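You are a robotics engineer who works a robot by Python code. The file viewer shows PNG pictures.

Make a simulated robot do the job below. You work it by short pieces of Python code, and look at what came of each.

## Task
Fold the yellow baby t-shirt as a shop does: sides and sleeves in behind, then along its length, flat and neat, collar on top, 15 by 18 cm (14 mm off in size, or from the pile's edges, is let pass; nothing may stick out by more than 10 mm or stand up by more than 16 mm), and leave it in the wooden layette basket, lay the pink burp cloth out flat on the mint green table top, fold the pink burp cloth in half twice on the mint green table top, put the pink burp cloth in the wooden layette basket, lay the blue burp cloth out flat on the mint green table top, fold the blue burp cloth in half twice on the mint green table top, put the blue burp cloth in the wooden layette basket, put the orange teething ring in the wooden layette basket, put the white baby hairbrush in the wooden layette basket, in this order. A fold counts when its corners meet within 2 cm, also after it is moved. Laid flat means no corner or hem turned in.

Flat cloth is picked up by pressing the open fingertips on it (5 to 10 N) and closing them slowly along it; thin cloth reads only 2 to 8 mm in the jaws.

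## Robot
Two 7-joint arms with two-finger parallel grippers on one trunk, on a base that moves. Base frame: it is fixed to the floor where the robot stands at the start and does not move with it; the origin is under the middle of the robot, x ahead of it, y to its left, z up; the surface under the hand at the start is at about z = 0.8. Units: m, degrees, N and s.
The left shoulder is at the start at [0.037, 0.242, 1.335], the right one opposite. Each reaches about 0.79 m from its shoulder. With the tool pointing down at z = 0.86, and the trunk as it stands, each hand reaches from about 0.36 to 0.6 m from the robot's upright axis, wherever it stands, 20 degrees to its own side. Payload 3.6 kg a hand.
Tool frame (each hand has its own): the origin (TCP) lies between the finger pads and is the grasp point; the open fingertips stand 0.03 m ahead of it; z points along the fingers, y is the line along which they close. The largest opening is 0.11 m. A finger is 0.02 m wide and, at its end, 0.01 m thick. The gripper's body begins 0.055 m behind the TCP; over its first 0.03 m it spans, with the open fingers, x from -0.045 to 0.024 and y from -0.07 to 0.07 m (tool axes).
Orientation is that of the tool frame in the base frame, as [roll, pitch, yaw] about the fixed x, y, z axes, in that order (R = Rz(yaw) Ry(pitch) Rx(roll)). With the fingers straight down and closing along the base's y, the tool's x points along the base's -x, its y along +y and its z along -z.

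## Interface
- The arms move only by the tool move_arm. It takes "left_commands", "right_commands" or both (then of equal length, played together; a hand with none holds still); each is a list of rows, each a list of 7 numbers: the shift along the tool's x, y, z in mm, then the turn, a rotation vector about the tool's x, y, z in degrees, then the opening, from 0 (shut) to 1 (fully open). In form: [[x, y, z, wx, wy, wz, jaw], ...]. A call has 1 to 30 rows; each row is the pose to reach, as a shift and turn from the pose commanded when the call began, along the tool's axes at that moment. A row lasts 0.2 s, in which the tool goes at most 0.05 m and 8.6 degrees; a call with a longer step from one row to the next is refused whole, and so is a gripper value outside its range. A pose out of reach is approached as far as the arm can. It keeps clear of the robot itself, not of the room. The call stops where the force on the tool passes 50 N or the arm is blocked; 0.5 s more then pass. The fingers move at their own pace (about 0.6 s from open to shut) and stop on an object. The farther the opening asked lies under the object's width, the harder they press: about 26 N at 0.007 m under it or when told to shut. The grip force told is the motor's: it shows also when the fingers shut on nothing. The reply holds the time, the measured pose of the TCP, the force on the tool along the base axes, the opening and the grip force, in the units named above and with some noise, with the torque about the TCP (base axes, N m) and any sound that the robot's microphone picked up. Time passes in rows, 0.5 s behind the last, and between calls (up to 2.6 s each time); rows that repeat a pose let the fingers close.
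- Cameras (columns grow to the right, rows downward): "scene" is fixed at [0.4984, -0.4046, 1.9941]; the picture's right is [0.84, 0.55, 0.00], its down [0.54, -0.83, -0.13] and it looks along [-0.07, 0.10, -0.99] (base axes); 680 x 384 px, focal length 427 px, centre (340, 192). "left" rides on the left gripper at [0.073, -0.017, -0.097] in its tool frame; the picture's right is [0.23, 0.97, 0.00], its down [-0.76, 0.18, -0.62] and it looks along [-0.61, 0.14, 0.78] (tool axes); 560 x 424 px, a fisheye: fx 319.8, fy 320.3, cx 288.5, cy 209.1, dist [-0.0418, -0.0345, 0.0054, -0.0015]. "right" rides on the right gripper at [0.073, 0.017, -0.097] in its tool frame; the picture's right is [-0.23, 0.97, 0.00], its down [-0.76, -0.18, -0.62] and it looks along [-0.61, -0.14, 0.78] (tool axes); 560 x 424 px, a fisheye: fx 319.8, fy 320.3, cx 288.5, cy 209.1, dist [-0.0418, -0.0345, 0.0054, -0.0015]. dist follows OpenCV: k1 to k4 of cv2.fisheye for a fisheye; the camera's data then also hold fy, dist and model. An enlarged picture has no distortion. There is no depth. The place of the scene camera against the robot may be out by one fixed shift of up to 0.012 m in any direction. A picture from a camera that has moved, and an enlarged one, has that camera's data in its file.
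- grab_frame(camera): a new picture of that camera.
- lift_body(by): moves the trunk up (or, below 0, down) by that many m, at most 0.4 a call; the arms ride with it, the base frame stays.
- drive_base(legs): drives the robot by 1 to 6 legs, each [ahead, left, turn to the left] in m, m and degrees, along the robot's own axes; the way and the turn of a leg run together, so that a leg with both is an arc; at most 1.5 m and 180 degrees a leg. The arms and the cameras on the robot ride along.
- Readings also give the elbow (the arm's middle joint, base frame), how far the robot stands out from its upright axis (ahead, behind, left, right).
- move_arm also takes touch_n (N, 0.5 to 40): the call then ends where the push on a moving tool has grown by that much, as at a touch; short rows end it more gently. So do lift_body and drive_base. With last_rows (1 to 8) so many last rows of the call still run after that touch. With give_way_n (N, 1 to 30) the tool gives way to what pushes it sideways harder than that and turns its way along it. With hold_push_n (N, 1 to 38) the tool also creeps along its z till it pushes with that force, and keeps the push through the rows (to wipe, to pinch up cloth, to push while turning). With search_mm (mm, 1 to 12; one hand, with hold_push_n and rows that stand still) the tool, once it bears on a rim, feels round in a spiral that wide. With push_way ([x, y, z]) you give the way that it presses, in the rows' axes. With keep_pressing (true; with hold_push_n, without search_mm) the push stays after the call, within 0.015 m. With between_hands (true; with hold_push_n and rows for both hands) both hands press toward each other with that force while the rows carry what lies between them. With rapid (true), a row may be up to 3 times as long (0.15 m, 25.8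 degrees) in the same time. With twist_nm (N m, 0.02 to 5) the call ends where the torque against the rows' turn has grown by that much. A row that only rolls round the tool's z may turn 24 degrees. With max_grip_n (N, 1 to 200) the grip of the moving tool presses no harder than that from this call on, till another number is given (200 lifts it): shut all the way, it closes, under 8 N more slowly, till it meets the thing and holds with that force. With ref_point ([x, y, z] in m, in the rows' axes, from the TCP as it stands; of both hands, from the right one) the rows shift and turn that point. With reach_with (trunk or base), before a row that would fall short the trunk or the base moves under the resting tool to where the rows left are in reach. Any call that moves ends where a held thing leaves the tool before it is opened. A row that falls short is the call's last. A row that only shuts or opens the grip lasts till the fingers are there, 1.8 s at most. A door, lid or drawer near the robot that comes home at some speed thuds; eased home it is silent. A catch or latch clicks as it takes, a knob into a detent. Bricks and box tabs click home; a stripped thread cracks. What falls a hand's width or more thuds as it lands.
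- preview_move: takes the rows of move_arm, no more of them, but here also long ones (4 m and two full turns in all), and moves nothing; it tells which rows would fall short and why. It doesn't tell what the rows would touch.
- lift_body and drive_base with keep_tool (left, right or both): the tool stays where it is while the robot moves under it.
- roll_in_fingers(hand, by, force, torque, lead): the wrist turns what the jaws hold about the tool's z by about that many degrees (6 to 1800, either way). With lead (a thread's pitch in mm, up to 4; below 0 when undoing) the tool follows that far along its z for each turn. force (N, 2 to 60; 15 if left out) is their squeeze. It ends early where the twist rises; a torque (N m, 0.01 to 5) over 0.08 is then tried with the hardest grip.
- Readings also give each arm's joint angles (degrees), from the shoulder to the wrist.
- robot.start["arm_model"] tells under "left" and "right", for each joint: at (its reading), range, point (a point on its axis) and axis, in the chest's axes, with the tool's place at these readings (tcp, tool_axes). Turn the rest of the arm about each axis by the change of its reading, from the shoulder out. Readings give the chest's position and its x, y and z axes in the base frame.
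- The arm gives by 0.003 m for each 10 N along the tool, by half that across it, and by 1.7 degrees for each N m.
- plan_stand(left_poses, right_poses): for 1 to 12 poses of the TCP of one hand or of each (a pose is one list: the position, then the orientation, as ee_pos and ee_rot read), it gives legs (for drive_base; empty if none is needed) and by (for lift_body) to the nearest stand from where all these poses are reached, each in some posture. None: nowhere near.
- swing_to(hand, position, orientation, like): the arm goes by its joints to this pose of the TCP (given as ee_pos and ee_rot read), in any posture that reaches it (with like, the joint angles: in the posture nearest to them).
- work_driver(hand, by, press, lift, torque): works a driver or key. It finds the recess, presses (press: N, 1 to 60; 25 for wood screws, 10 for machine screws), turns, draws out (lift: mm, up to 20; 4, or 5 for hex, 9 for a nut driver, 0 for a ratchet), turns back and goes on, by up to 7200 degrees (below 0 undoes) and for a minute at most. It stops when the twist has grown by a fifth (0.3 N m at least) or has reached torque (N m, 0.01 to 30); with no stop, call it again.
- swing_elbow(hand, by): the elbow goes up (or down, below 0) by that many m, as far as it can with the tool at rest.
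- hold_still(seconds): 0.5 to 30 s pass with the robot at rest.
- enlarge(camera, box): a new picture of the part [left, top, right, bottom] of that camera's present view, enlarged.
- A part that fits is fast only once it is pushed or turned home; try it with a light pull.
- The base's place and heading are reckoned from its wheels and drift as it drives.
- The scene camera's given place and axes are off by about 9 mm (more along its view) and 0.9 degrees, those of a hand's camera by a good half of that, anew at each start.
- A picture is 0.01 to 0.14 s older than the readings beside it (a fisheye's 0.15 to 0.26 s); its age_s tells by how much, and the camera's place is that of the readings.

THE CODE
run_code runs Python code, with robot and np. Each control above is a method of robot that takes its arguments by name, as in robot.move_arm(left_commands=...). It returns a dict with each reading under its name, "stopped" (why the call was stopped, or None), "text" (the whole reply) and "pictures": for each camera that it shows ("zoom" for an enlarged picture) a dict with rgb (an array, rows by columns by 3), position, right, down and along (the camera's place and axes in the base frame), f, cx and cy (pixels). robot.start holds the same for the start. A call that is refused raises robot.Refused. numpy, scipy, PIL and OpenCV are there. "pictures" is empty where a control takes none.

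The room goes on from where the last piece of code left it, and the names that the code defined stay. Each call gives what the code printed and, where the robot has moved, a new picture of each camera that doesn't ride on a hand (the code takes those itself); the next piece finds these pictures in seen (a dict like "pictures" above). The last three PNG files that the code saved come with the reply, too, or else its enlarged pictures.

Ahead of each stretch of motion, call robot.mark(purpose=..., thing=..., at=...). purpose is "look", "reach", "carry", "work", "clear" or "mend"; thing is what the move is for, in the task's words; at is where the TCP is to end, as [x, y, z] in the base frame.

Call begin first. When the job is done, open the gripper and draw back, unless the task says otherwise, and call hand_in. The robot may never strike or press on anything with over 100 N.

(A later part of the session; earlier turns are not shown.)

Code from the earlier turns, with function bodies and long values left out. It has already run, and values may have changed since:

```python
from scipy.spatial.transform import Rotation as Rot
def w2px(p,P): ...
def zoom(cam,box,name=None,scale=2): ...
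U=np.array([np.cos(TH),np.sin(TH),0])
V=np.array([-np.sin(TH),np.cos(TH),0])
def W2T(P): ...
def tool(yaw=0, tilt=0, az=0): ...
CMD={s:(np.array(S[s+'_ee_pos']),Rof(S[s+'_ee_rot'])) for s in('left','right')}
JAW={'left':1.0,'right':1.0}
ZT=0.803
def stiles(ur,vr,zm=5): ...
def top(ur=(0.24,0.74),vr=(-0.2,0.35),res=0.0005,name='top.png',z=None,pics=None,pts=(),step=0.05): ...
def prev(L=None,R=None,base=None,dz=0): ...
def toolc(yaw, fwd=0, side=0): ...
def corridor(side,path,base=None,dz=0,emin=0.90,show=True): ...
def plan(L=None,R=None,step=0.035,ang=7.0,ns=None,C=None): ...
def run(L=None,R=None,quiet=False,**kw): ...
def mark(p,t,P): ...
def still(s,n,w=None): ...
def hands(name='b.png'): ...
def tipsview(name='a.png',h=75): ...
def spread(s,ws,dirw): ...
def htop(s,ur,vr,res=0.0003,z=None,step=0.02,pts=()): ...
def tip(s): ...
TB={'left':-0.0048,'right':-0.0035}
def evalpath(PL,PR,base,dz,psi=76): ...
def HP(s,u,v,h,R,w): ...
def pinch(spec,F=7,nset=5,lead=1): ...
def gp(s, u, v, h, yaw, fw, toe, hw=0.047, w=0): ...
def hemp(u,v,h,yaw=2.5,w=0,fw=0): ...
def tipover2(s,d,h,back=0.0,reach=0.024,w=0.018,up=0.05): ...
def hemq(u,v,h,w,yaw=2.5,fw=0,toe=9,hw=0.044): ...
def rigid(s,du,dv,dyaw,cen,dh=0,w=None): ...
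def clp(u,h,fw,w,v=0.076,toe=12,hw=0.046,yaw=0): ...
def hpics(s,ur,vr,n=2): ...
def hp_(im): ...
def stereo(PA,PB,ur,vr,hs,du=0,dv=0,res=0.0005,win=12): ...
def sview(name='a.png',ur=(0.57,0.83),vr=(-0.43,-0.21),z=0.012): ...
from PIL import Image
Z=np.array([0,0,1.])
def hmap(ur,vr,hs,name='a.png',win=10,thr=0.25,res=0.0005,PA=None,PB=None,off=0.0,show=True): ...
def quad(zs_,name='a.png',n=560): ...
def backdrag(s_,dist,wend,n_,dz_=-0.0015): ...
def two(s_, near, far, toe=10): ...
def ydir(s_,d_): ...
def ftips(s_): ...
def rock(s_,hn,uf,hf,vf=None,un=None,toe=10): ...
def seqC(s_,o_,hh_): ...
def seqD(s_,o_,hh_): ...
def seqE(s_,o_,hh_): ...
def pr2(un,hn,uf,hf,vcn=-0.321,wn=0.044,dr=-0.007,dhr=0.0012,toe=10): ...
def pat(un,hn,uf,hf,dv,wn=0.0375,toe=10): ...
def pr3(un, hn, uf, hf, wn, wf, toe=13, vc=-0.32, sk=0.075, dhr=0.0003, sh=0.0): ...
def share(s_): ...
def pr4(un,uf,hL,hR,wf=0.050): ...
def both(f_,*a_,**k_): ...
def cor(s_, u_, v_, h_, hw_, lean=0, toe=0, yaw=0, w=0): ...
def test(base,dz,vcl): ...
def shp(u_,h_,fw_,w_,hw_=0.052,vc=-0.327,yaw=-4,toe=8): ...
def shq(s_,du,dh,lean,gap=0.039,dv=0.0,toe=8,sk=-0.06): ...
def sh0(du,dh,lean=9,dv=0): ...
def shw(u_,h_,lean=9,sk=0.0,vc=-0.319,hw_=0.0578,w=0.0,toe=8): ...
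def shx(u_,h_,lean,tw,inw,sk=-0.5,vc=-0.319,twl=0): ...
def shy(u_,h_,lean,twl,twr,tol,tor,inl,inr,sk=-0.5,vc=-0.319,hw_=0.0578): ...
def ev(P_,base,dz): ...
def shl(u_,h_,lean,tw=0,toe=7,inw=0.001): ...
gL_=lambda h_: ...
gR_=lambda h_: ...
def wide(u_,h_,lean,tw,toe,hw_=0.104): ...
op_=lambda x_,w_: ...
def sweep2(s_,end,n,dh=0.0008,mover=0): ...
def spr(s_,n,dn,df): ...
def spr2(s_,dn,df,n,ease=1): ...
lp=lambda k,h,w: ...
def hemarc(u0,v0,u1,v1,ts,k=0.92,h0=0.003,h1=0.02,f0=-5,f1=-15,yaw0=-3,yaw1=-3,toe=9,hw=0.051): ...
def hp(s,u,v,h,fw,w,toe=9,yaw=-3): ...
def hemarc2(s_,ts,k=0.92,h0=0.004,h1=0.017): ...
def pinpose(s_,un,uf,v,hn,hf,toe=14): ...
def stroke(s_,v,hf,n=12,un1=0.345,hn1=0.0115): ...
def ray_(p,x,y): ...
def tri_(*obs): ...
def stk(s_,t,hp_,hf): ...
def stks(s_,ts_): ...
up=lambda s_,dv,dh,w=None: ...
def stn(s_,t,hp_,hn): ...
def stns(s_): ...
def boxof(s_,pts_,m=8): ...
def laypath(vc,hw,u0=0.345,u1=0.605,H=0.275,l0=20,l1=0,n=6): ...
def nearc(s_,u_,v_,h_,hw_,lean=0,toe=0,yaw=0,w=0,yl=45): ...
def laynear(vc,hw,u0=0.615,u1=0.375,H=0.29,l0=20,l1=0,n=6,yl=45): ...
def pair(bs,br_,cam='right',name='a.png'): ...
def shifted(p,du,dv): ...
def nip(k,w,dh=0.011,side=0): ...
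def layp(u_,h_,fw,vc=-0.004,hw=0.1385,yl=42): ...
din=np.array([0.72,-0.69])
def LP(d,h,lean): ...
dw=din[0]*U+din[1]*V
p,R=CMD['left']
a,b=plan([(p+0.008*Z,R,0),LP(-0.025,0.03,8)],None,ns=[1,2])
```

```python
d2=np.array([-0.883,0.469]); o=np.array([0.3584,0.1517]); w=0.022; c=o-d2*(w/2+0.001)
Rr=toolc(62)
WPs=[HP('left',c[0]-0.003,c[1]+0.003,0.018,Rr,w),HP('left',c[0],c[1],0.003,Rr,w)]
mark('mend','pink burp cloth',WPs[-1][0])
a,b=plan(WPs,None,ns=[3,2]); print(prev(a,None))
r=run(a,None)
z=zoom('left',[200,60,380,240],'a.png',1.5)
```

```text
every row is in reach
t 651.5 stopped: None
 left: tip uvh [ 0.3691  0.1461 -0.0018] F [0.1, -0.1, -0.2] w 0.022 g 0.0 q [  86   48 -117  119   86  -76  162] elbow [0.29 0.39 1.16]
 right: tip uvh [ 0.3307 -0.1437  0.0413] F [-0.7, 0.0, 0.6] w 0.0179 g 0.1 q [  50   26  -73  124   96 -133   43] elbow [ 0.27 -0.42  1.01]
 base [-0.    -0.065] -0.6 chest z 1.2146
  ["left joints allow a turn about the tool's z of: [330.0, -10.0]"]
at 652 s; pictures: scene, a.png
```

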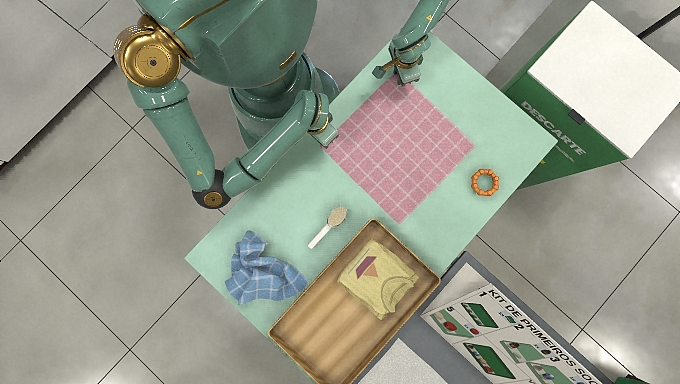

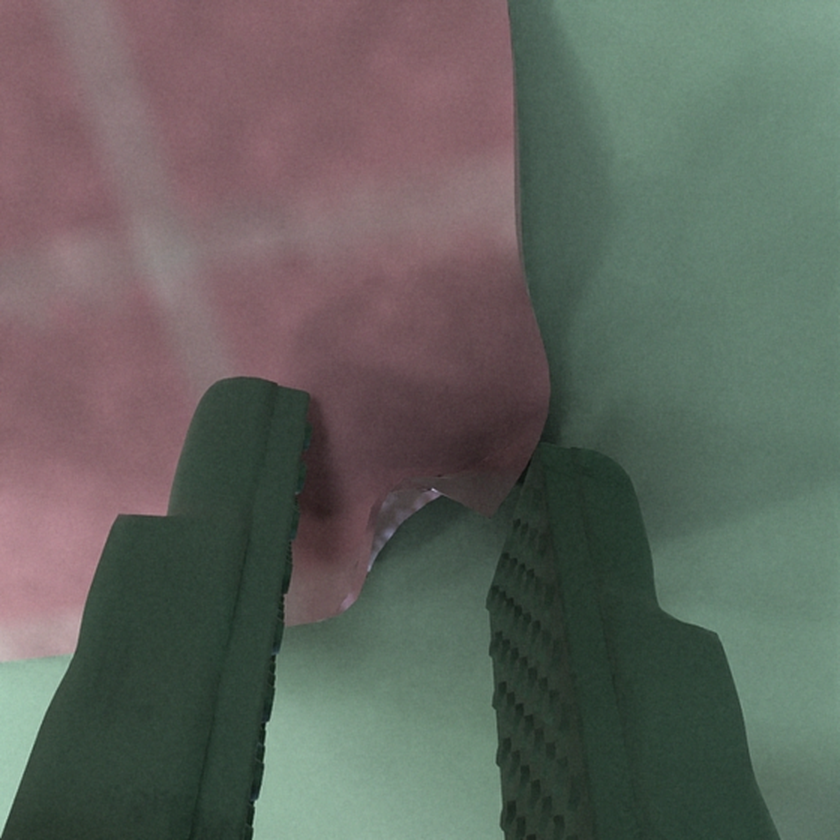

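```python
Image.fromarray(htop('left',(0.32,0.42),(0.10,0.19),0.00015,step=0.01)).save('b.png')
z=zoom('left',[260,130,340,210],'a.png',2)
p=robot.grab_frame(camera='left')['pictures']['left']
P0,R_=CMD['left']
pts=[P0+0.03*R_[:,2]+sy*0.011*R_[:,1]+sx*0.01*R_[:,0] for sy in(-1,1) for sx in(-1,1)]
print(np.round(w2px(p,np.array(pts)),1), [np.round(W2T(x)-[0,0,ZT],4) for x in pts])
```

```text
[[261.2 177. ]
 [269.4 140. ]
 [306.1 185.6]
 [317.5 150. ]] [array([ 0.3835,  0.1498, -0.0017]), array([ 0.3741,  0.1321, -0.0018]), array([ 0.364 ,  0.1601, -0.0018]), array([ 0.3547,  0.1424, -0.0019])]
at 652 s; pictures: b.png, a.png
```

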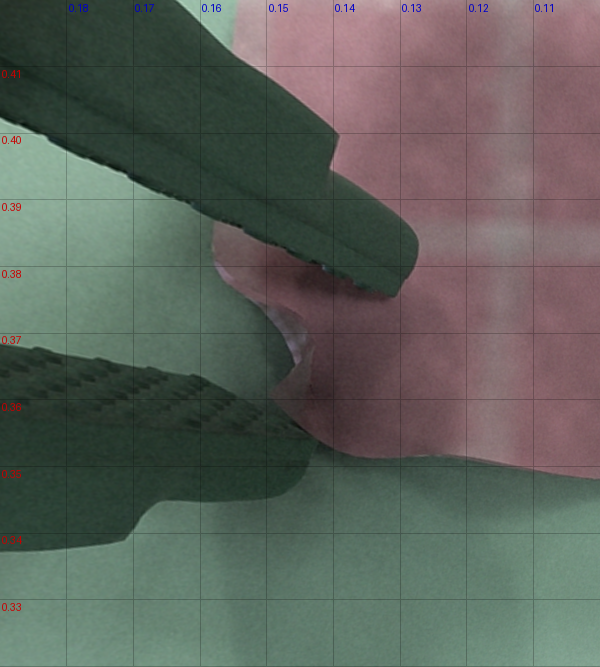

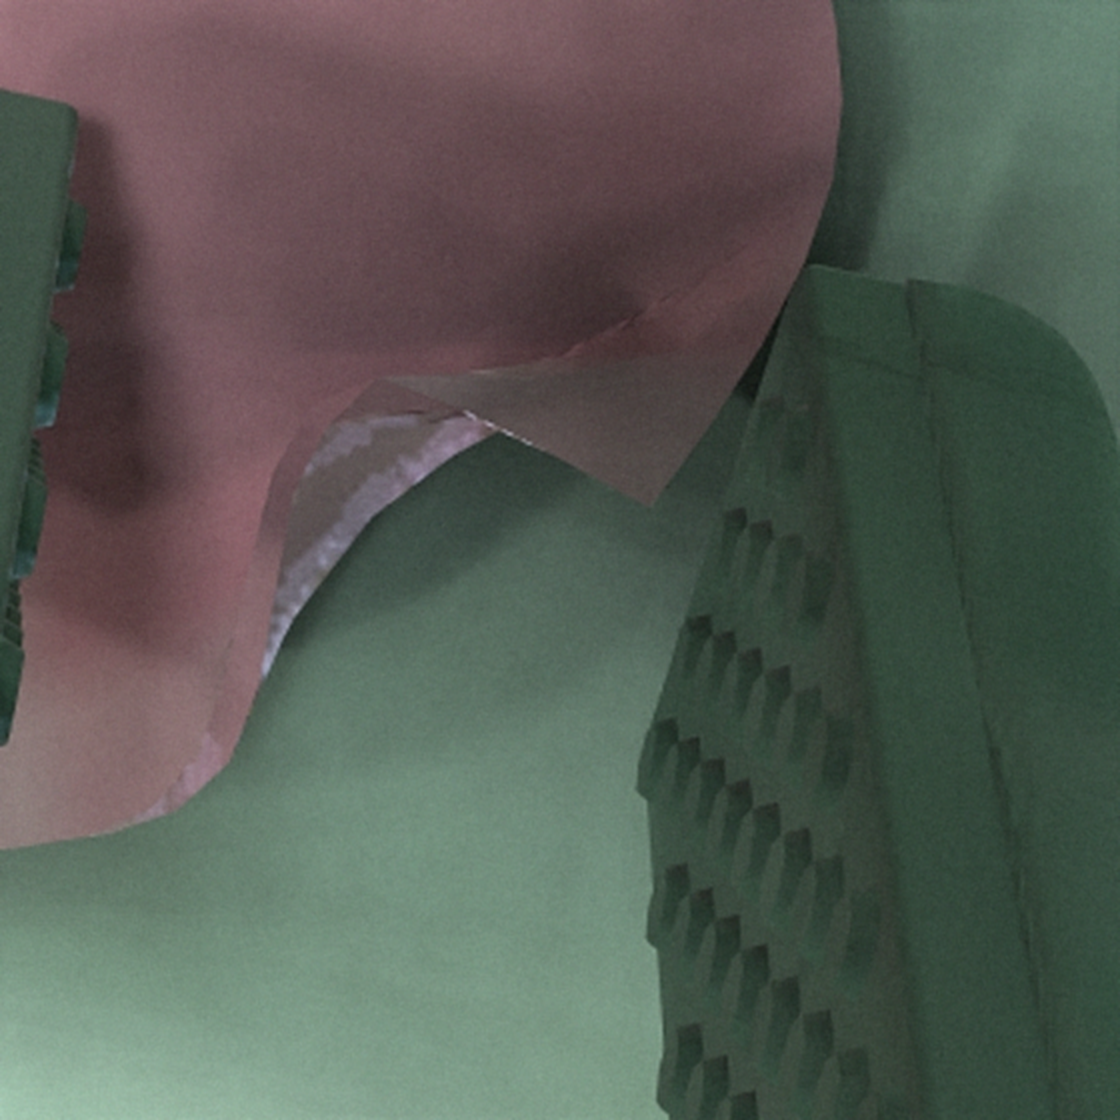

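```python
o=np.array([0.3630,0.1455]); c=o-d2*(w/2); t=tip('left')
WPs=[HP('left',t[0]-0.002,t[1]+0.001,0.018,Rr,w),HP('left',c[0],c[1],0.018,Rr,w),HP('left',c[0],c[1],0.010,Rr,w),HP('left',c[0],c[1],0.002,Rr,w)]
mark('mend','pink burp cloth',WPs[-1][0])
a,b=plan(WPs,None,ns=[1,2,1,1])
r=run(a,None)
z=zoom('left',[230,100,350,220],'a.png',1.5)
```

```text
t 653.0 stopped: None
 left: tip uvh [ 0.3724  0.1414 -0.0028] F [0.2, -0.3, 0.4] w 0.022 g 0.1 q [  86   47 -116  118   86  -76  162] elbow [0.29 0.39 1.16]
 right: tip uvh [ 0.3305 -0.1436  0.0414] F [-0.8, 0.0, 0.3] w 0.0179 g 0.1 q [  50   27  -73  124   96 -133   43] elbow [ 0.27 -0.42  1.01]
 base [-0.    -0.065] -0.6 chest z 1.2146
  ["left joints allow a turn about the tool's z of: [330.0, -10.0]"]
at 653 s; pictures: scene, a.png
```

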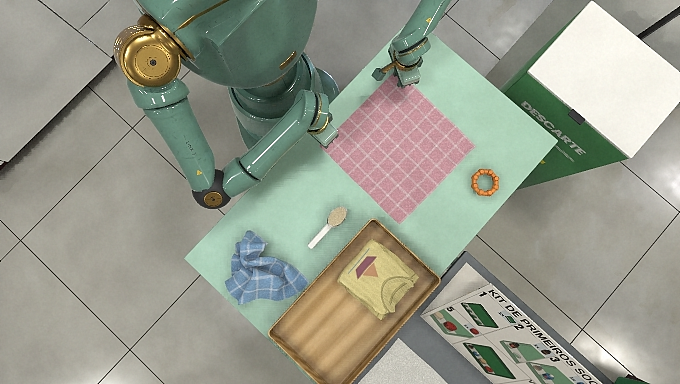

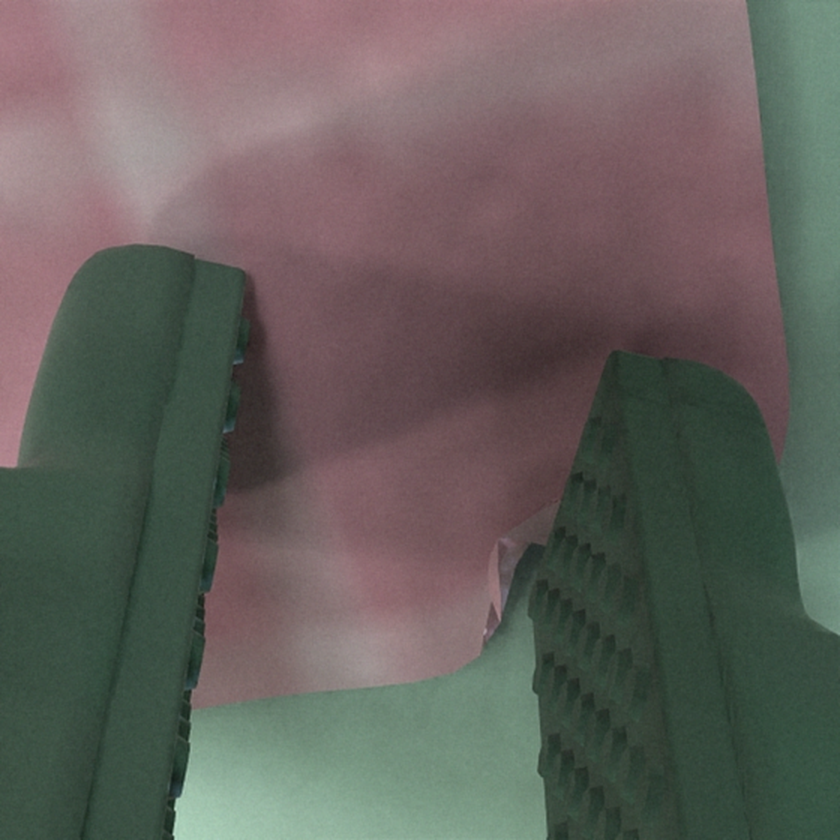

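```python
dw=d2[0]*U+d2[1]*V
mark('mend','pink burp cloth',CMD['left'][0]+0.007*dw)
JAW['left']=0.022/0.11
r=run(still('left',4)+spread('left',[0.026,0.030,0.034,0.038,0.038],dw),None,hold_push_n=7)
z=zoom('left',[210,80,370,240],'a.png',1.5)
```

```text
t 654.9 stopped: None
 left: tip uvh [ 0.3664  0.1437 -0.0033] F [1.3, -1.4, 6.9] w 0.0371 g 0.0 q [  86   48 -116  119   86  -76  162] elbow [0.29 0.39 1.16]
 right: tip uvh [ 0.3305 -0.1438  0.0413] F [-0.7, 0.3, 0.1] w 0.0179 g 0.0 q [  50   27  -73  124   96 -133   43] elbow [ 0.27 -0.42  1.01]
 base [-0.    -0.065] -0.6 chest z 1.2146
  ["left joints allow a turn about the tool's z of: [330.0, -10.0]"]
at 655 s; pictures: scene, a.png
```

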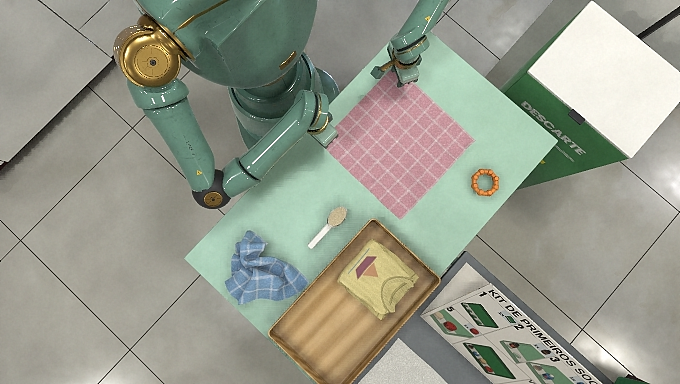

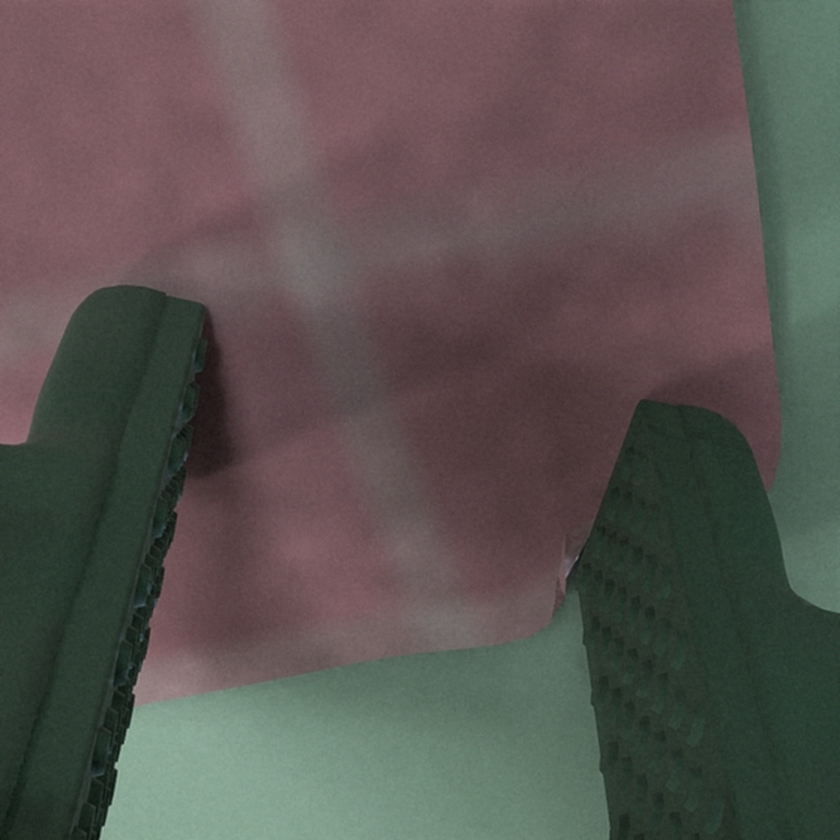

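```python
Rp=toolc(90,4,12)
WR=[HP('right',0.45,-0.04,0.035,toolc(90,4,8),0.004),HP('right',0.53,0.048,0.018,Rp,0),HP('right',0.533,0.052,0.002,Rp,0)]
a,b=plan(None,WR); print(len(b),prev(None,b))
print(evalpath([(CMD['left'][0],CMD['left'][1],0)]*len(b),b,None,0))
corridor('right',[b[0],b[len(b)//2],b[-1]])
```

```text
10 every row is in reach
Traceback (most recent call last):
  File "code274", line 4, in <module>
    print(evalpath([(CMD['left'][0],CMD['left'][1],0)]*len(b),b,None,0))
          ~~~~~~~~^^^^^^^^^^^^^^^^^^^^^^^^^^^^^^^^^^^^^^^^^^^^^^^^^^^^^
  File "code35", line 16, in evalpath
    r=ik_all(s,Pt[k][0],Pt[k][1],c,Rc)
  File "code15", line 14, in ik_all
    R4=RV([0,-1,0],q4)[0]; wl=EL+R4@FA
       ~~^^^^^^^^^^^^^
TypeError: 'numpy.ndarray' object is not callable
at 655 s; pictures: scene
```

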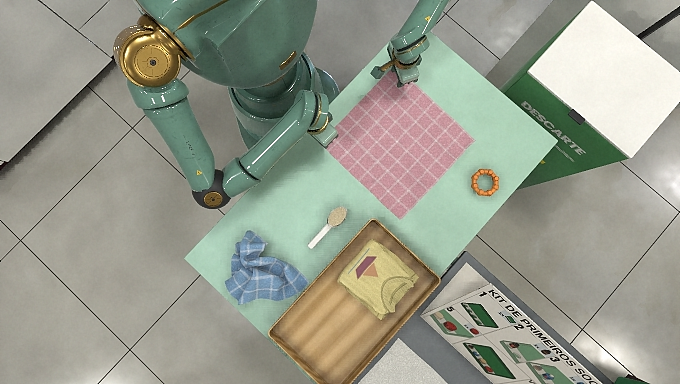

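```python
import re
def RV(ax,ang): return Rot.from_rotvec(np.outer(np.atleast_1d(ang),ax)).as_matrix()
print(evalpath([(CMD['left'][0],CMD['left'][1],0)]*len(b),b,None,0))
corridor('right',[b[0],b[len(b)//2],b[-1]])
```

```text
(9, np.float64(0.036), 38, np.float64(0.102))
 b- psi   36.. 144 best   56 m 27 q=[  48   22  -69  117   94 -133   37] | b+ psi   36.. 144 best   88 m 15 q=[  77   25  -99  117 -149   99  155] |
 b- psi    0.. 148 best   80 m 30 q=[ 73   7 -89  81  92 -89  10] | b+ psi    0.. 148 best   88 m 30 q=[  78    7  -96   81 -133   83  142] |
 b- psi   32.. 128 best   80 m  9 q=[ 73 -14 -89  38  95 -76 -16] | b+ psi   48.. 128 best   80 m  9 q=[  73  -14  -89   38 -127   76  121] |
at 655 s; pictures: none, as the robot has not moved
```

```python
Rp=toolc(90,8,18)
WR=[HP('right',0.44,-0.04,0.035,toolc(90,6,10),0.004),HP('right',0.517,0.048,0.018,Rp,0),HP('right',0.52,0.052,0.007,Rp,0)]
a,b=plan(None,WR); print(evalpath([(CMD['left'][0],CMD['left'][1],0)]*len(b),b,None,0))
mark('mend','pink burp cloth',WR[-1][0])
r=run(None,b,quiet=True)
r=run(None,still('right',5),hold_push_n=7,keep_pressing=True)
t=tip('left'); p,R=CMD['left']; R2=tool(62,3,-28); wj=JAW['left']
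# lean 3 degrees about the outer fingertip so that it alone bears
ot=p+0.03*R[:,2]+dw*0.02; Q=R2@R.T; p2=Q@(p-ot)+ot+0.0005*Z
rows=[(p2,R2,wj)]*2+[(p2+dw*x,R2,wj) for x in (0.003,0.006,0.009,0.012,0.015,0.018,0.021)]
mark('mend','pink burp cloth',rows[-1][0])
r=run(rows,None,hold_push_n=3)
z=zoom('left',[210,80,370,240],'a.png',1.5)
```

```text
(12, np.float64(0.035), 58, np.float64(0.099))
t 658.8 stopped: None
 left: tip uvh [ 0.3659  0.1437 -0.0032] F [1.3, -1.1, 5.7] w 0.0372 g 0.1 q [  86   48 -116  119   86  -76  162] elbow [0.29 0.39 1.16]
 right: tip uvh [0.5204 0.0537 0.0019] F [-1.1, -1.3, 6.8] w 0.0 g 20.5 q [ 56  -9 -60  57  67 -87 -13] elbow [ 0.3  -0.23  1.02]
 base [-0.    -0.065] -0.6 chest z 1.2155
  ["right joints allow a turn about the tool's z of: [160.0, -160.0]"]
t 661.0 stopped: None
 left: tip uvh [ 0.3471  0.1541 -0.0025] F [1.3, -1.4, 3.5] w 0.0371 g 0.1 q [  84   53 -117  124   79  -75  165] elbow [0.27 0.41 1.15]
 right: tip uvh [0.5201 0.0543 0.0019] F [-1.6, -0.1, 6.4] w 0.0 g 20.2 q [ 56  -9 -60  57  67 -87 -13] elbow [ 0.3  -0.23  1.02]
 base [-0.    -0.065] -0.6 chest z 1.2154
  ["left joints allow a turn about the tool's z of: [340.0, -10.0]"]
at 661 s; pictures: scene, a.png
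```

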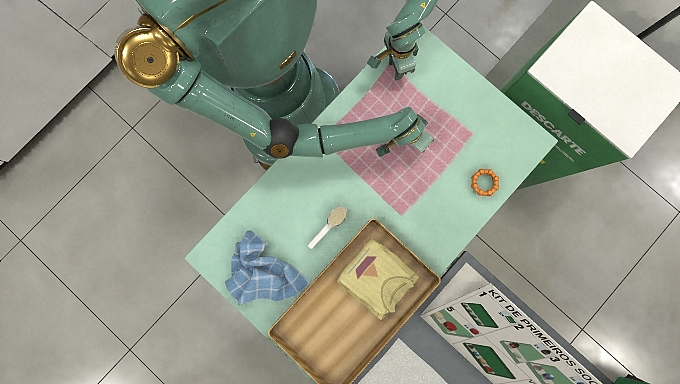

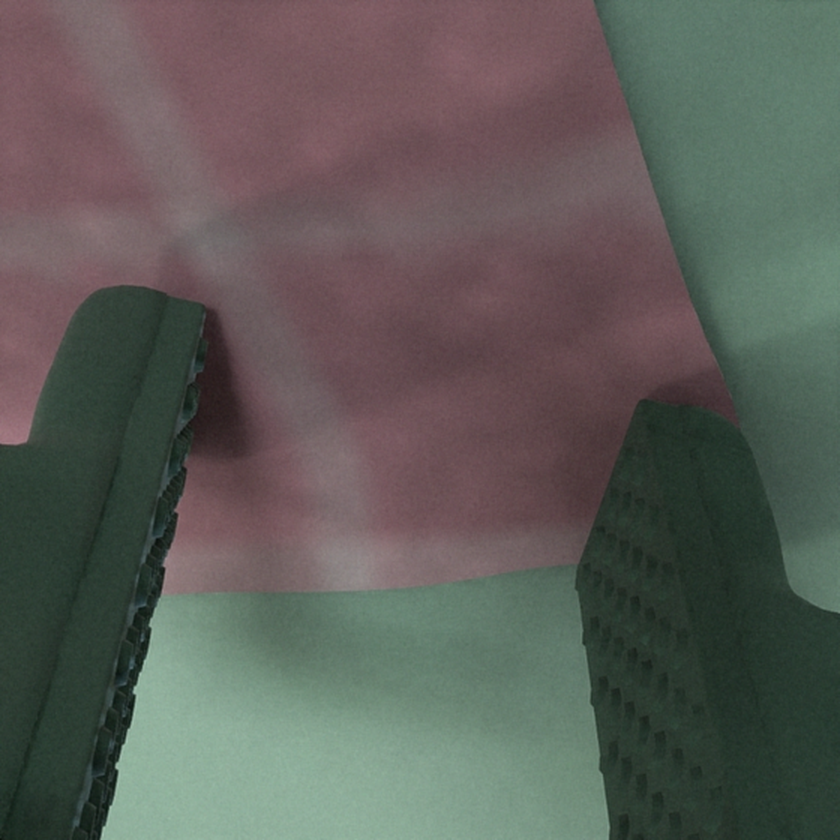

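```python
p,R=CMD['left']; wj=JAW['left']; pr,Rr_=CMD['right']
L_=[(p-dw*0.003,R,wj),(p-dw*0.006,R,wj),(p-dw*0.007+0.004*Z,R,wj),(p-dw*0.007+0.015*Z,R,wj)]
mark('clear','pink burp cloth',L_[-1][0])
r=run(L_,None,quiet=True)
a,b=plan([HP('left',0.37,0.19,0.05,toolc(35,0,0),0.028)],[(pr+0.012*Z,Rr_,0),HP('right',0.475,-0.135,0.06,toolc(90,3,4),0.028)],ns=None) if False else (None,None)
a,_=plan([HP('left',0.355,0.165,0.03,toolc(55,0,0),0.034),HP('left',0.375,0.20,0.055,toolc(10,0,0),0.028)],None,ns=[2,6])
_,b=plan(None,[(pr+0.02*Z,Rr_,0),HP('right',0.475,-0.135,0.06,toolc(90,3,4),0.028)],ns=[2,6])
mark('reach','pink burp cloth',b[-1][0])
r=run(a,b)
top((0.28,0.70),(-0.22,0.24),0.0005,'top.png',step=0.05,pics=stiles((0.28,0.70),(-0.22,0.24),4))
P_=hands('b.png')
```

```text
t 664.6 stopped: None
 left: tip uvh [0.3761 0.1994 0.0501] F [0.0, -0.1, -0.3] w 0.0286 g 0.0 q [  93   60 -114  123   95  -80  100] elbow [0.24 0.43 1.19]
 right: tip uvh [ 0.4762 -0.135   0.0538] F [-0.9, 0.1, 0.6] w 0.0286 g 0.2 q [  56   18  -59   94   93 -123   12] elbow [ 0.3  -0.38  1.02]
 base [-0.    -0.065] -0.6 chest z 1.2153
  ["left joints allow a turn about the tool's z of: [270.0, -70.0]", "right joints allow a turn about the tool's z of: [160.0, -180.0]"]
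at 665 s; pictures: scene, top.png, b.png
```

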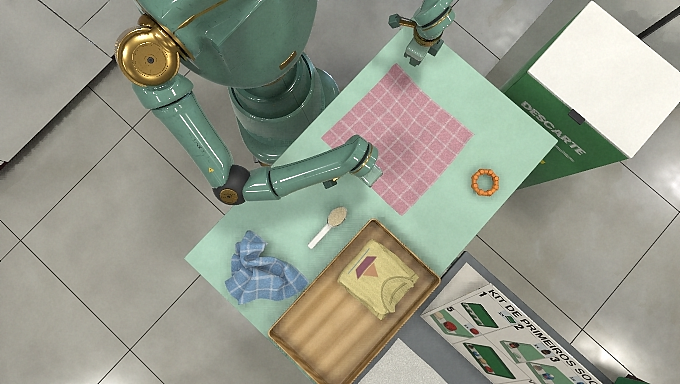

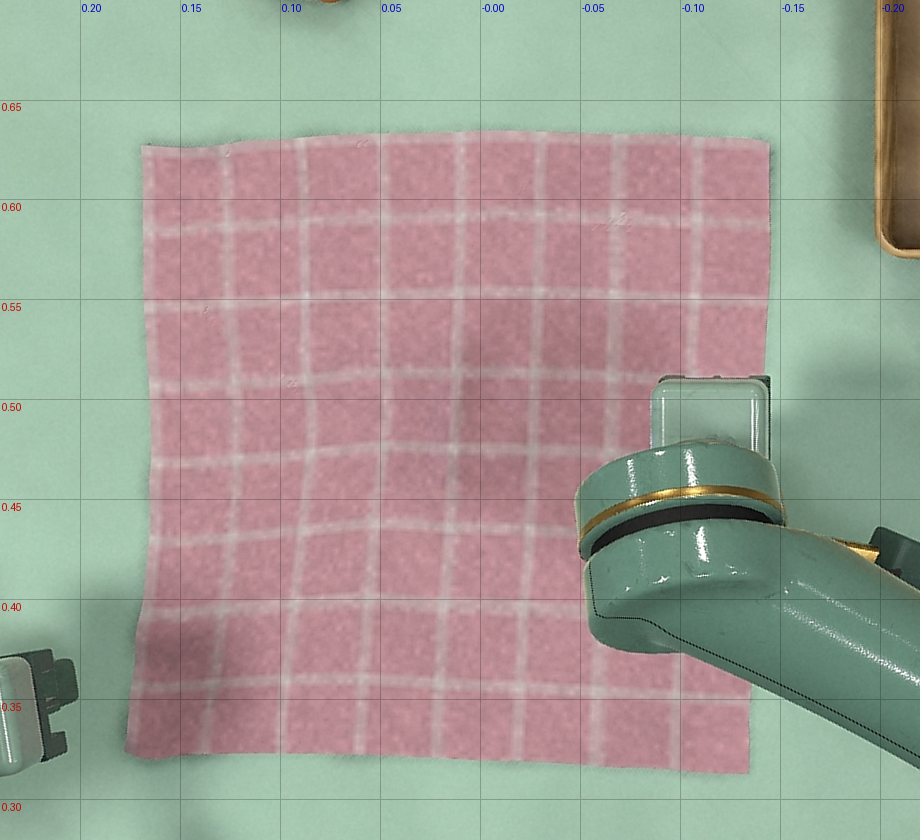

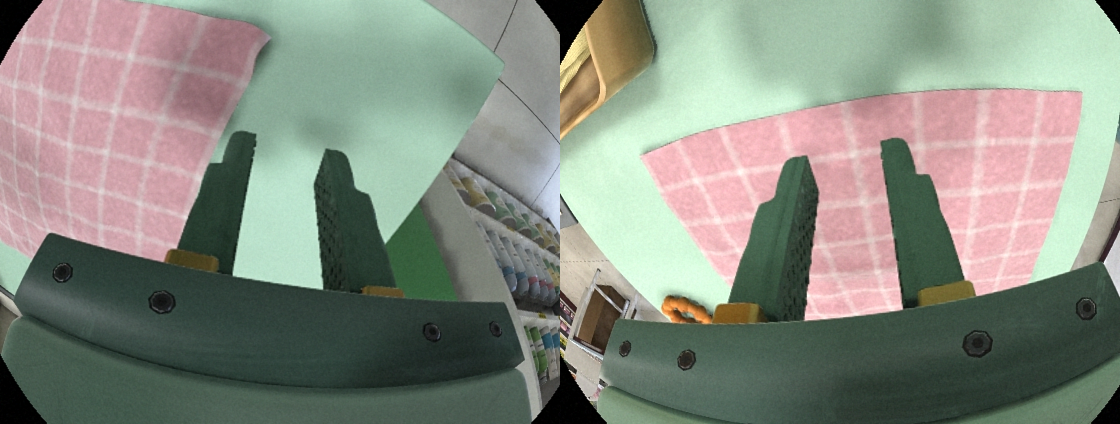

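```python
z=zoom('left',[150,0,310,160],'a.png',1.6)
z=zoom('left',[0,20,260,280],'b.png',1.6)
z=zoom('scene',[370,50,480,150],'c.png',1.6)
```

```text
at 665 s; pictures: a.png, b.png, c.png
```

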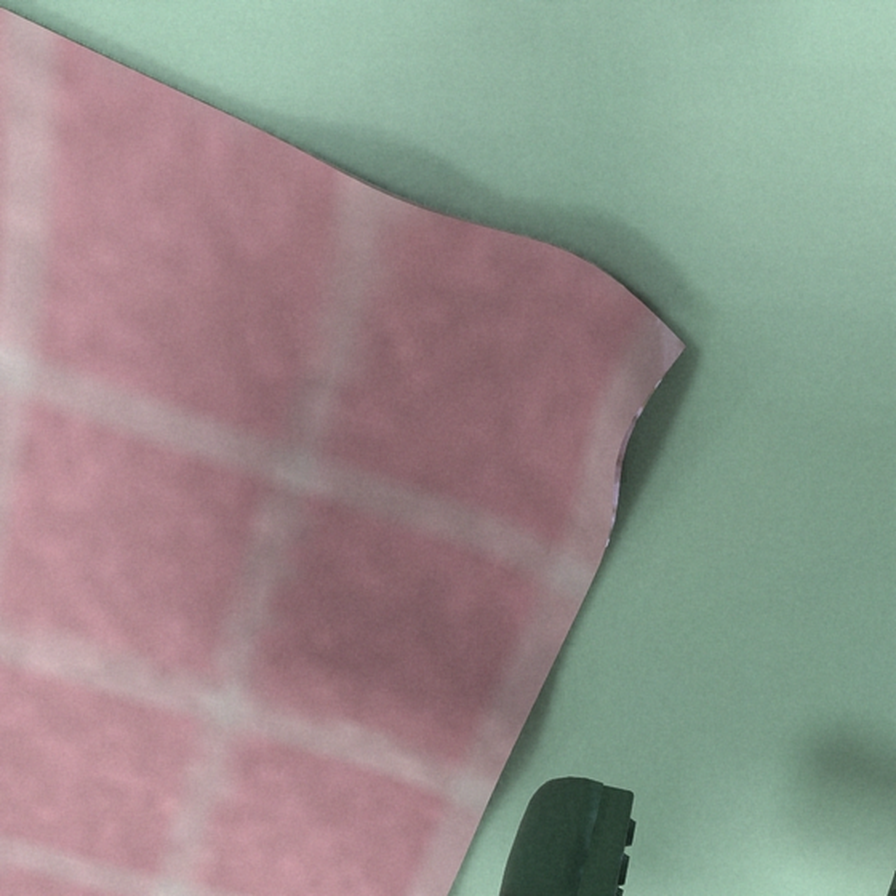

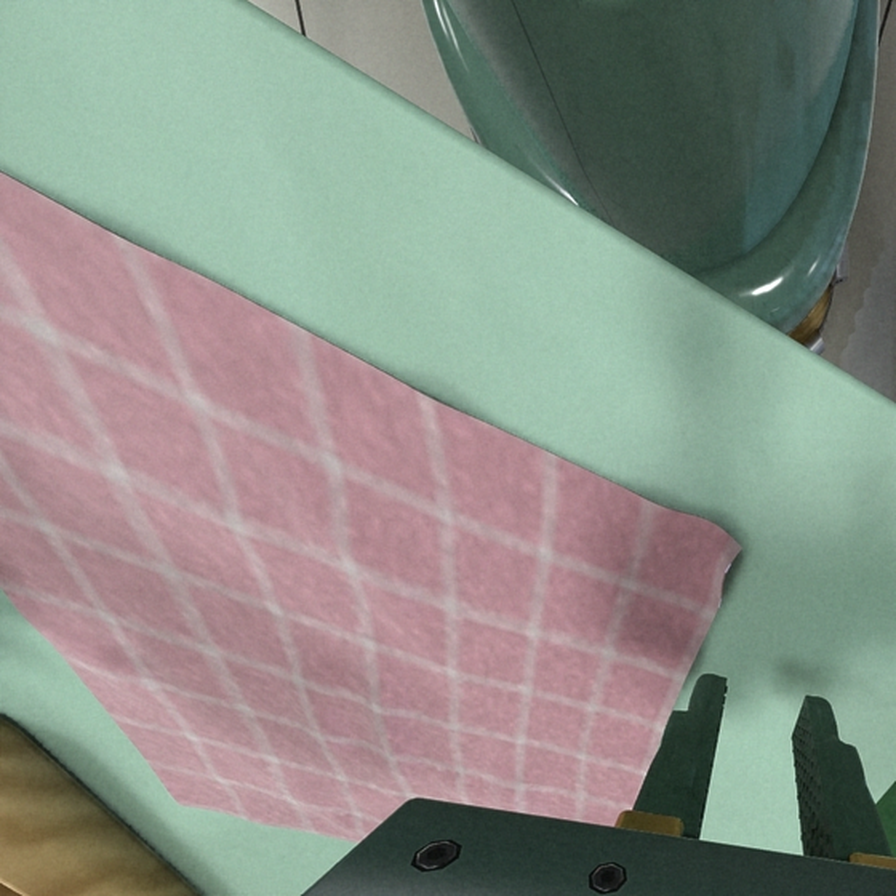

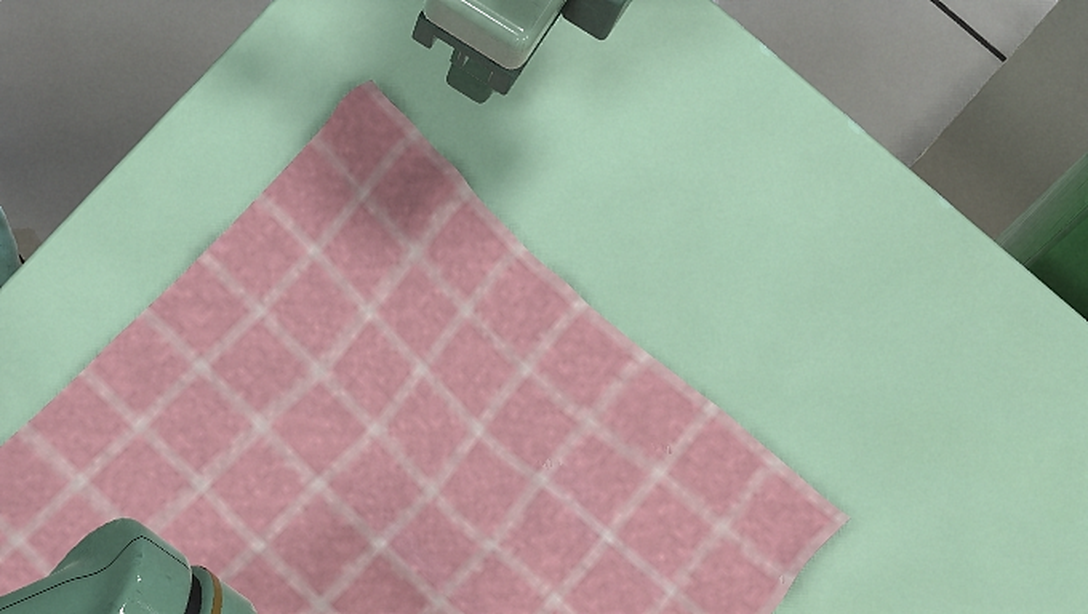

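```python
def foldpath(C1,yaw1,hw,half,fw0=25,w=0,toe=0,ov=0.03):
    e=np.array([np.cos(np.radians(yaw1)),np.sin(np.radians(yaw1))]); C1=np.array(C1); far=C1+e*half/2; L=half-0.012
    out=[]
    for s_,h_,fw_ in((ov+0.005,L+0.03,fw0),(0.008,L+0.004,fw0),(-0.04,L-0.04,fw0*0.8),(-L+0.045,0.048,fw0*0.5),(-L+0.012,0.018,6),(-L-0.002,0.008,4)):
        q=far+e*s_; out.append(both(gp,q[0],q[1],h_,yaw1,fw_,toe,hw=hw,w=w))
    q=far+e*(-L-0.03); out.append(both(gp,q[0],q[1],0.008,yaw1,4,toe,hw=hw,w=w))
    return out
for base,dz in((None,0),(None,-0.05),((0.0,-0.10,12),0),((0.02,-0.13,20),0),((0.02,0.0,0),0)):
    print('base',base,dz,'pick',ev([both(gp,0.48,0.012,0,-1,0,0,hw=0.141)],base,dz))
    for C1,y1 in(((0.48,0.02),45),((0.48,0.0),40),((0.47,0.0),35),((0.48,0.02),-35)):
        P=foldpath(C1,y1,0.141,0.156,fw0=28)
        y2=y1-90 if y1>0 else y1+90
        print('  ',C1,y1,'start',ev(P[:2],base,dz),'end',ev(P[-2:],base,dz),'pick2',ev([both(gp,C1[0],C1[1],0,y2,0,5,hw=0.063)],base,dz))
```

```text
base None 0 pick (41.0, 0.158, 82.0, 0.235)
   (0.48, 0.02) 45 start (16.0, 0.158, 46.0, 0.159) end (19.0, 0.158, 71.0, 0.084) pick2 (29.0, 0.04, 72.0, 0.186)
   (0.48, 0.0) 40 start (19.0, 0.158, 57.0, 0.162) end (20.0, 0.158, 78.0, 0.085) pick2 (32.0, 0.04, 68.0, 0.181)
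   (0.47, 0.0) 35 start (18.0, 0.158, 66.0, 0.164) end (17.0, 0.158, 85.0, 0.085) pick2 (31.0, 0.04, 70.0, 0.163)
   (0.48, 0.02) -35 start (35.0, 0.158, 77.0, 0.134) end (31.0, 0.158, 90.0, 0.073) pick2 (10.0, 0.04, 33.0, 0.198)
base None -0.05 pick (43.0, 0.158, 91.0, 0.223)
   (0.48, 0.02) 45 start (12.0, 0.158, 54.0, 0.143) end (11.0, 0.158, 81.0, 0.07) pick2 (30.0, 0.04, 82.0, 0.17)
   (0.48, 0.0) 40 start (14.0, 0.158, 63.0, 0.145) end (12.0, 0.158, 87.0, 0.071) pick2 (33.0, 0.04, 79.0, 0.165)
   (0.47, 0.0) 35 start (13.0, 0.158, 71.0, 0.148) end (9.0, 0.158, 94.0, 0.071) pick2 (33.0, 0.04, 80.0, 0.151)
   (0.48, 0.02) -35 start (24.0, 0.158, 82.0, 0.115) end (30.0, 0.158, 99.0, 0.058) pick2 (18.0, 0.04, 51.0, 0.183)
base (0.0, -0.1, 12) 0 pick (48.0, 0.158, 76.0, 0.233)
   (0.48, 0.02) 45 start (27.0, 0.158, 66.0, 0.173) end (26.0, 0.158, 85.0, 0.097) pick2 (29.0, 0.04, 52.0, 0.189)
   (0.48, 0.0) 40 start (30.0, 0.158, 74.0, 0.174) end (27.0, 0.158, 91.0, 0.097) pick2 (24.0, 0.04, 47.0, 0.181)
   (0.47, 0.0) 35 start (29.0, 0.158, 81.0, 0.178) end (25.0, 0.158, 97.0, 0.098) pick2 (25.0, 0.04, 50.0, 0.163)
   (0.48, 0.02) -35 start (28.0, 0.158, 56.0, 0.135) end (35.0, 0.158, 73.0, 0.079) pick2 (29.0, 0.04, 55.0, 0.209)
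base (0.02, -0.13, 20) 0 pick (42.0, 0.158, 71.0, 0.213)
   (0.48, 0.02) 45 start (30.0, 0.158, 80.0, 0.171) end (27.0, 0.158, 95.0, 0.093) pick2 (22.0, 0.04, 45.0, 0.172)
   (0.48, 0.0) 40 start (32.0, 0.158, 87.0, 0.172) end (28.0, 0.158, 101.0, 0.093) pick2 (17.0, 0.039, 41.0, 0.163)
   (0.47, 0.0) 35 start (32.0, 0.158, 93.0, 0.175) end (26.0, 0.158, 106.0, 0.095) pick2 (18.0, 0.035, 44.0, 0.146)
   (0.48, 0.02) -35 start (21.0, 0.158, 47.0, 0.118) end (31.0, 0.158, 67.0, 0.066) pick2 (39.0, 0.04, 69.0, 0.203)
base (0.02, 0.0, 0) 0 pick (50.0, 0.158, 94.0, 0.229)
   (0.48, 0.02) 45 start (17.0, 0.158, 68.0, 0.115) end (24.0, 0.158, 84.0, 0.048) pick2 (39.0, 0.04, 72.0, 0.167)
   (0.48, 0.0) 40 start (20.0, 0.158, 74.0, 0.119) end (25.0, 0.158, 90.0, 0.05) pick2 (34.0, 0.04, 67.0, 0.164)
   (0.47, 0.0) 35 start (19.0, 0.158, 81.0, 0.121) end (22.0, 0.158, 96.0, 0.047) pick2 (34.0, 0.04, 68.0, 0.15)
   (0.48, 0.02) -35 start (23.0, 0.158, 79.0, 0.125) end (26.0, 0.158, 94.0, 0.053) pick2 (30.0, 0.04, 62.0, 0.162)
at 665 s; pictures: none, as the robot has not moved
```

```python
WL=[HP('left',0.46,0.17,0.05,toolc(-70,0,0),0.026),HP('left',0.479,0.147,0.025,toolc(-90,0,0),0.026)]
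WR=[HP('right',0.478,-0.132,0.04,toolc(89,0,2),0.026),HP('right',0.479,-0.128,0.025,toolc(88,0,0),0.026)]
a,b=plan(WL,WR,ang=8.2); print(len(a),prev(a,b))
mark('reach','pink burp cloth',WL[-1][0])
r=run(a,b)
A_=htop('left',(0.30,0.66),(0.08,0.20),0.0004,z=ZT+TB['left']+0.002,step=0.02); B_=htop('right',(0.30,0.66),(-0.18,-0.06),0.0004,z=ZT+TB['right']+0.002,step=0.02)
Image.fromarray(np.hstack([A_,B_])).save('a.png'); P_=hands('b.png')
```

```text
13 every row is in reach
t 667.6 stopped: None
 left: tip uvh [0.4788 0.1465 0.0199] F [-0.1, -0.2, -0.1] w 0.0254 g 0.0 q [  86   41 -106   96  102  -81   -8] elbow [0.32 0.36 1.16]
 right: tip uvh [ 0.4791 -0.1286  0.0211] F [-0.4, -0.1, 0.7] w 0.0254 g 0.1 q [  56   14  -62   85   91 -123   12] elbow [ 0.3  -0.36  1.02]
 base [-0.    -0.065] -0.6 chest z 1.2147
  ["left joints allow a turn about the tool's z of: [160.0, -180.0]", "right joints allow a turn about the tool's z of: [160.0, -180.0]"]
at 668 s; pictures: scene, a.png, b.png
```

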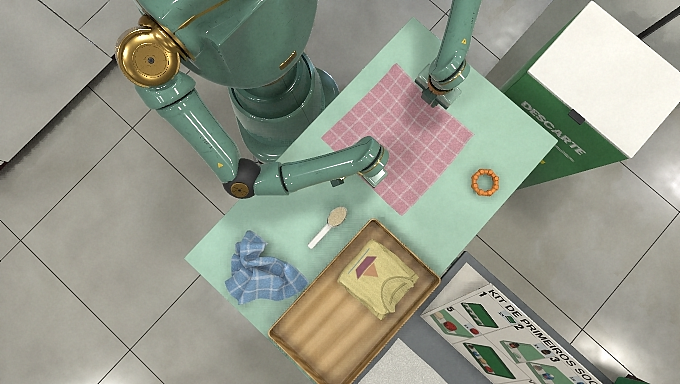

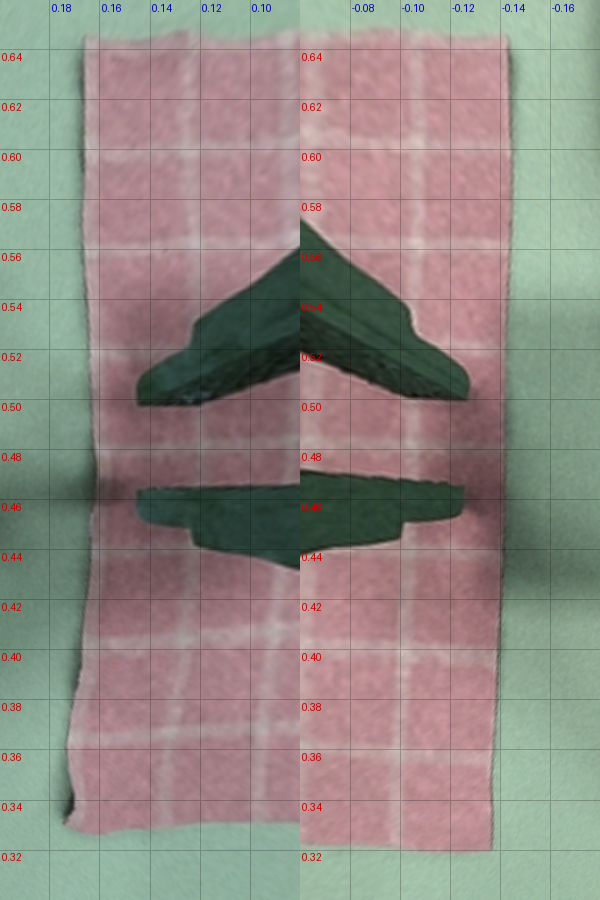

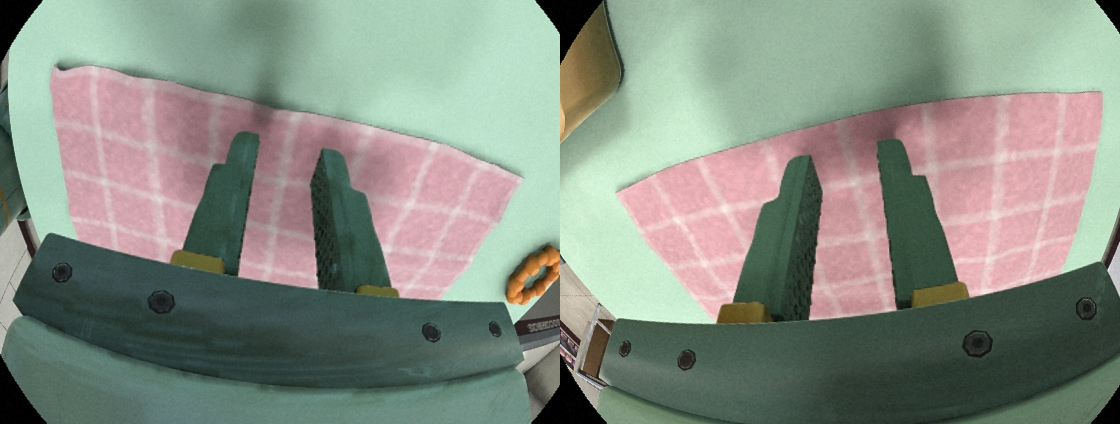

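```python
WL=[HP('left',0.481,0.149,0.002,toolc(-91,0,0),0.026)]; WR=[HP('right',0.483,-0.129,0.002,toolc(89,0,0),0.026)]
a,b=plan(WL,WR,ns=[2]); mark('reach','pink burp cloth',WL[-1][0])
r=run(a,b,quiet=True)
JAW['left']=JAW['right']=0.026/0.11
r=pinch({'left':None,'right':None},F=7,nset=4)
tipsview('a.png',90)
A_=htop('left',(0.30,0.66),(0.08,0.20),0.0004,step=0.02); B_=htop('right',(0.30,0.66),(-0.18,-0.06),0.0004,step=0.02)
Image.fromarray(np.hstack([A_,B_])).save('b.png')
```

```text
t 675.7 stopped: None
 left: tip uvh [ 0.4813  0.1497 -0.0041] F [-1.3, -0.3, 6.7] w 0.0029 g 3.6 q [  83   40 -106   92   99  -78  -12] elbow [0.32 0.35 1.14]
 right: tip uvh [ 0.4825 -0.1283 -0.0026] F [-0.3, -0.1, 7.6] w 0.0028 g 5.7 q [  54   13  -62   81   85 -118    6] elbow [ 0.3  -0.35  1.01]
 base [-0.    -0.065] -0.6 chest z 1.2147
  ["left joints allow a turn about the tool's z of: [160.0, -190.0]", "right joints allow a turn about the tool's z of: [170.0, -170.0]"]
at 676 s; pictures: scene, a.png, b.png
```

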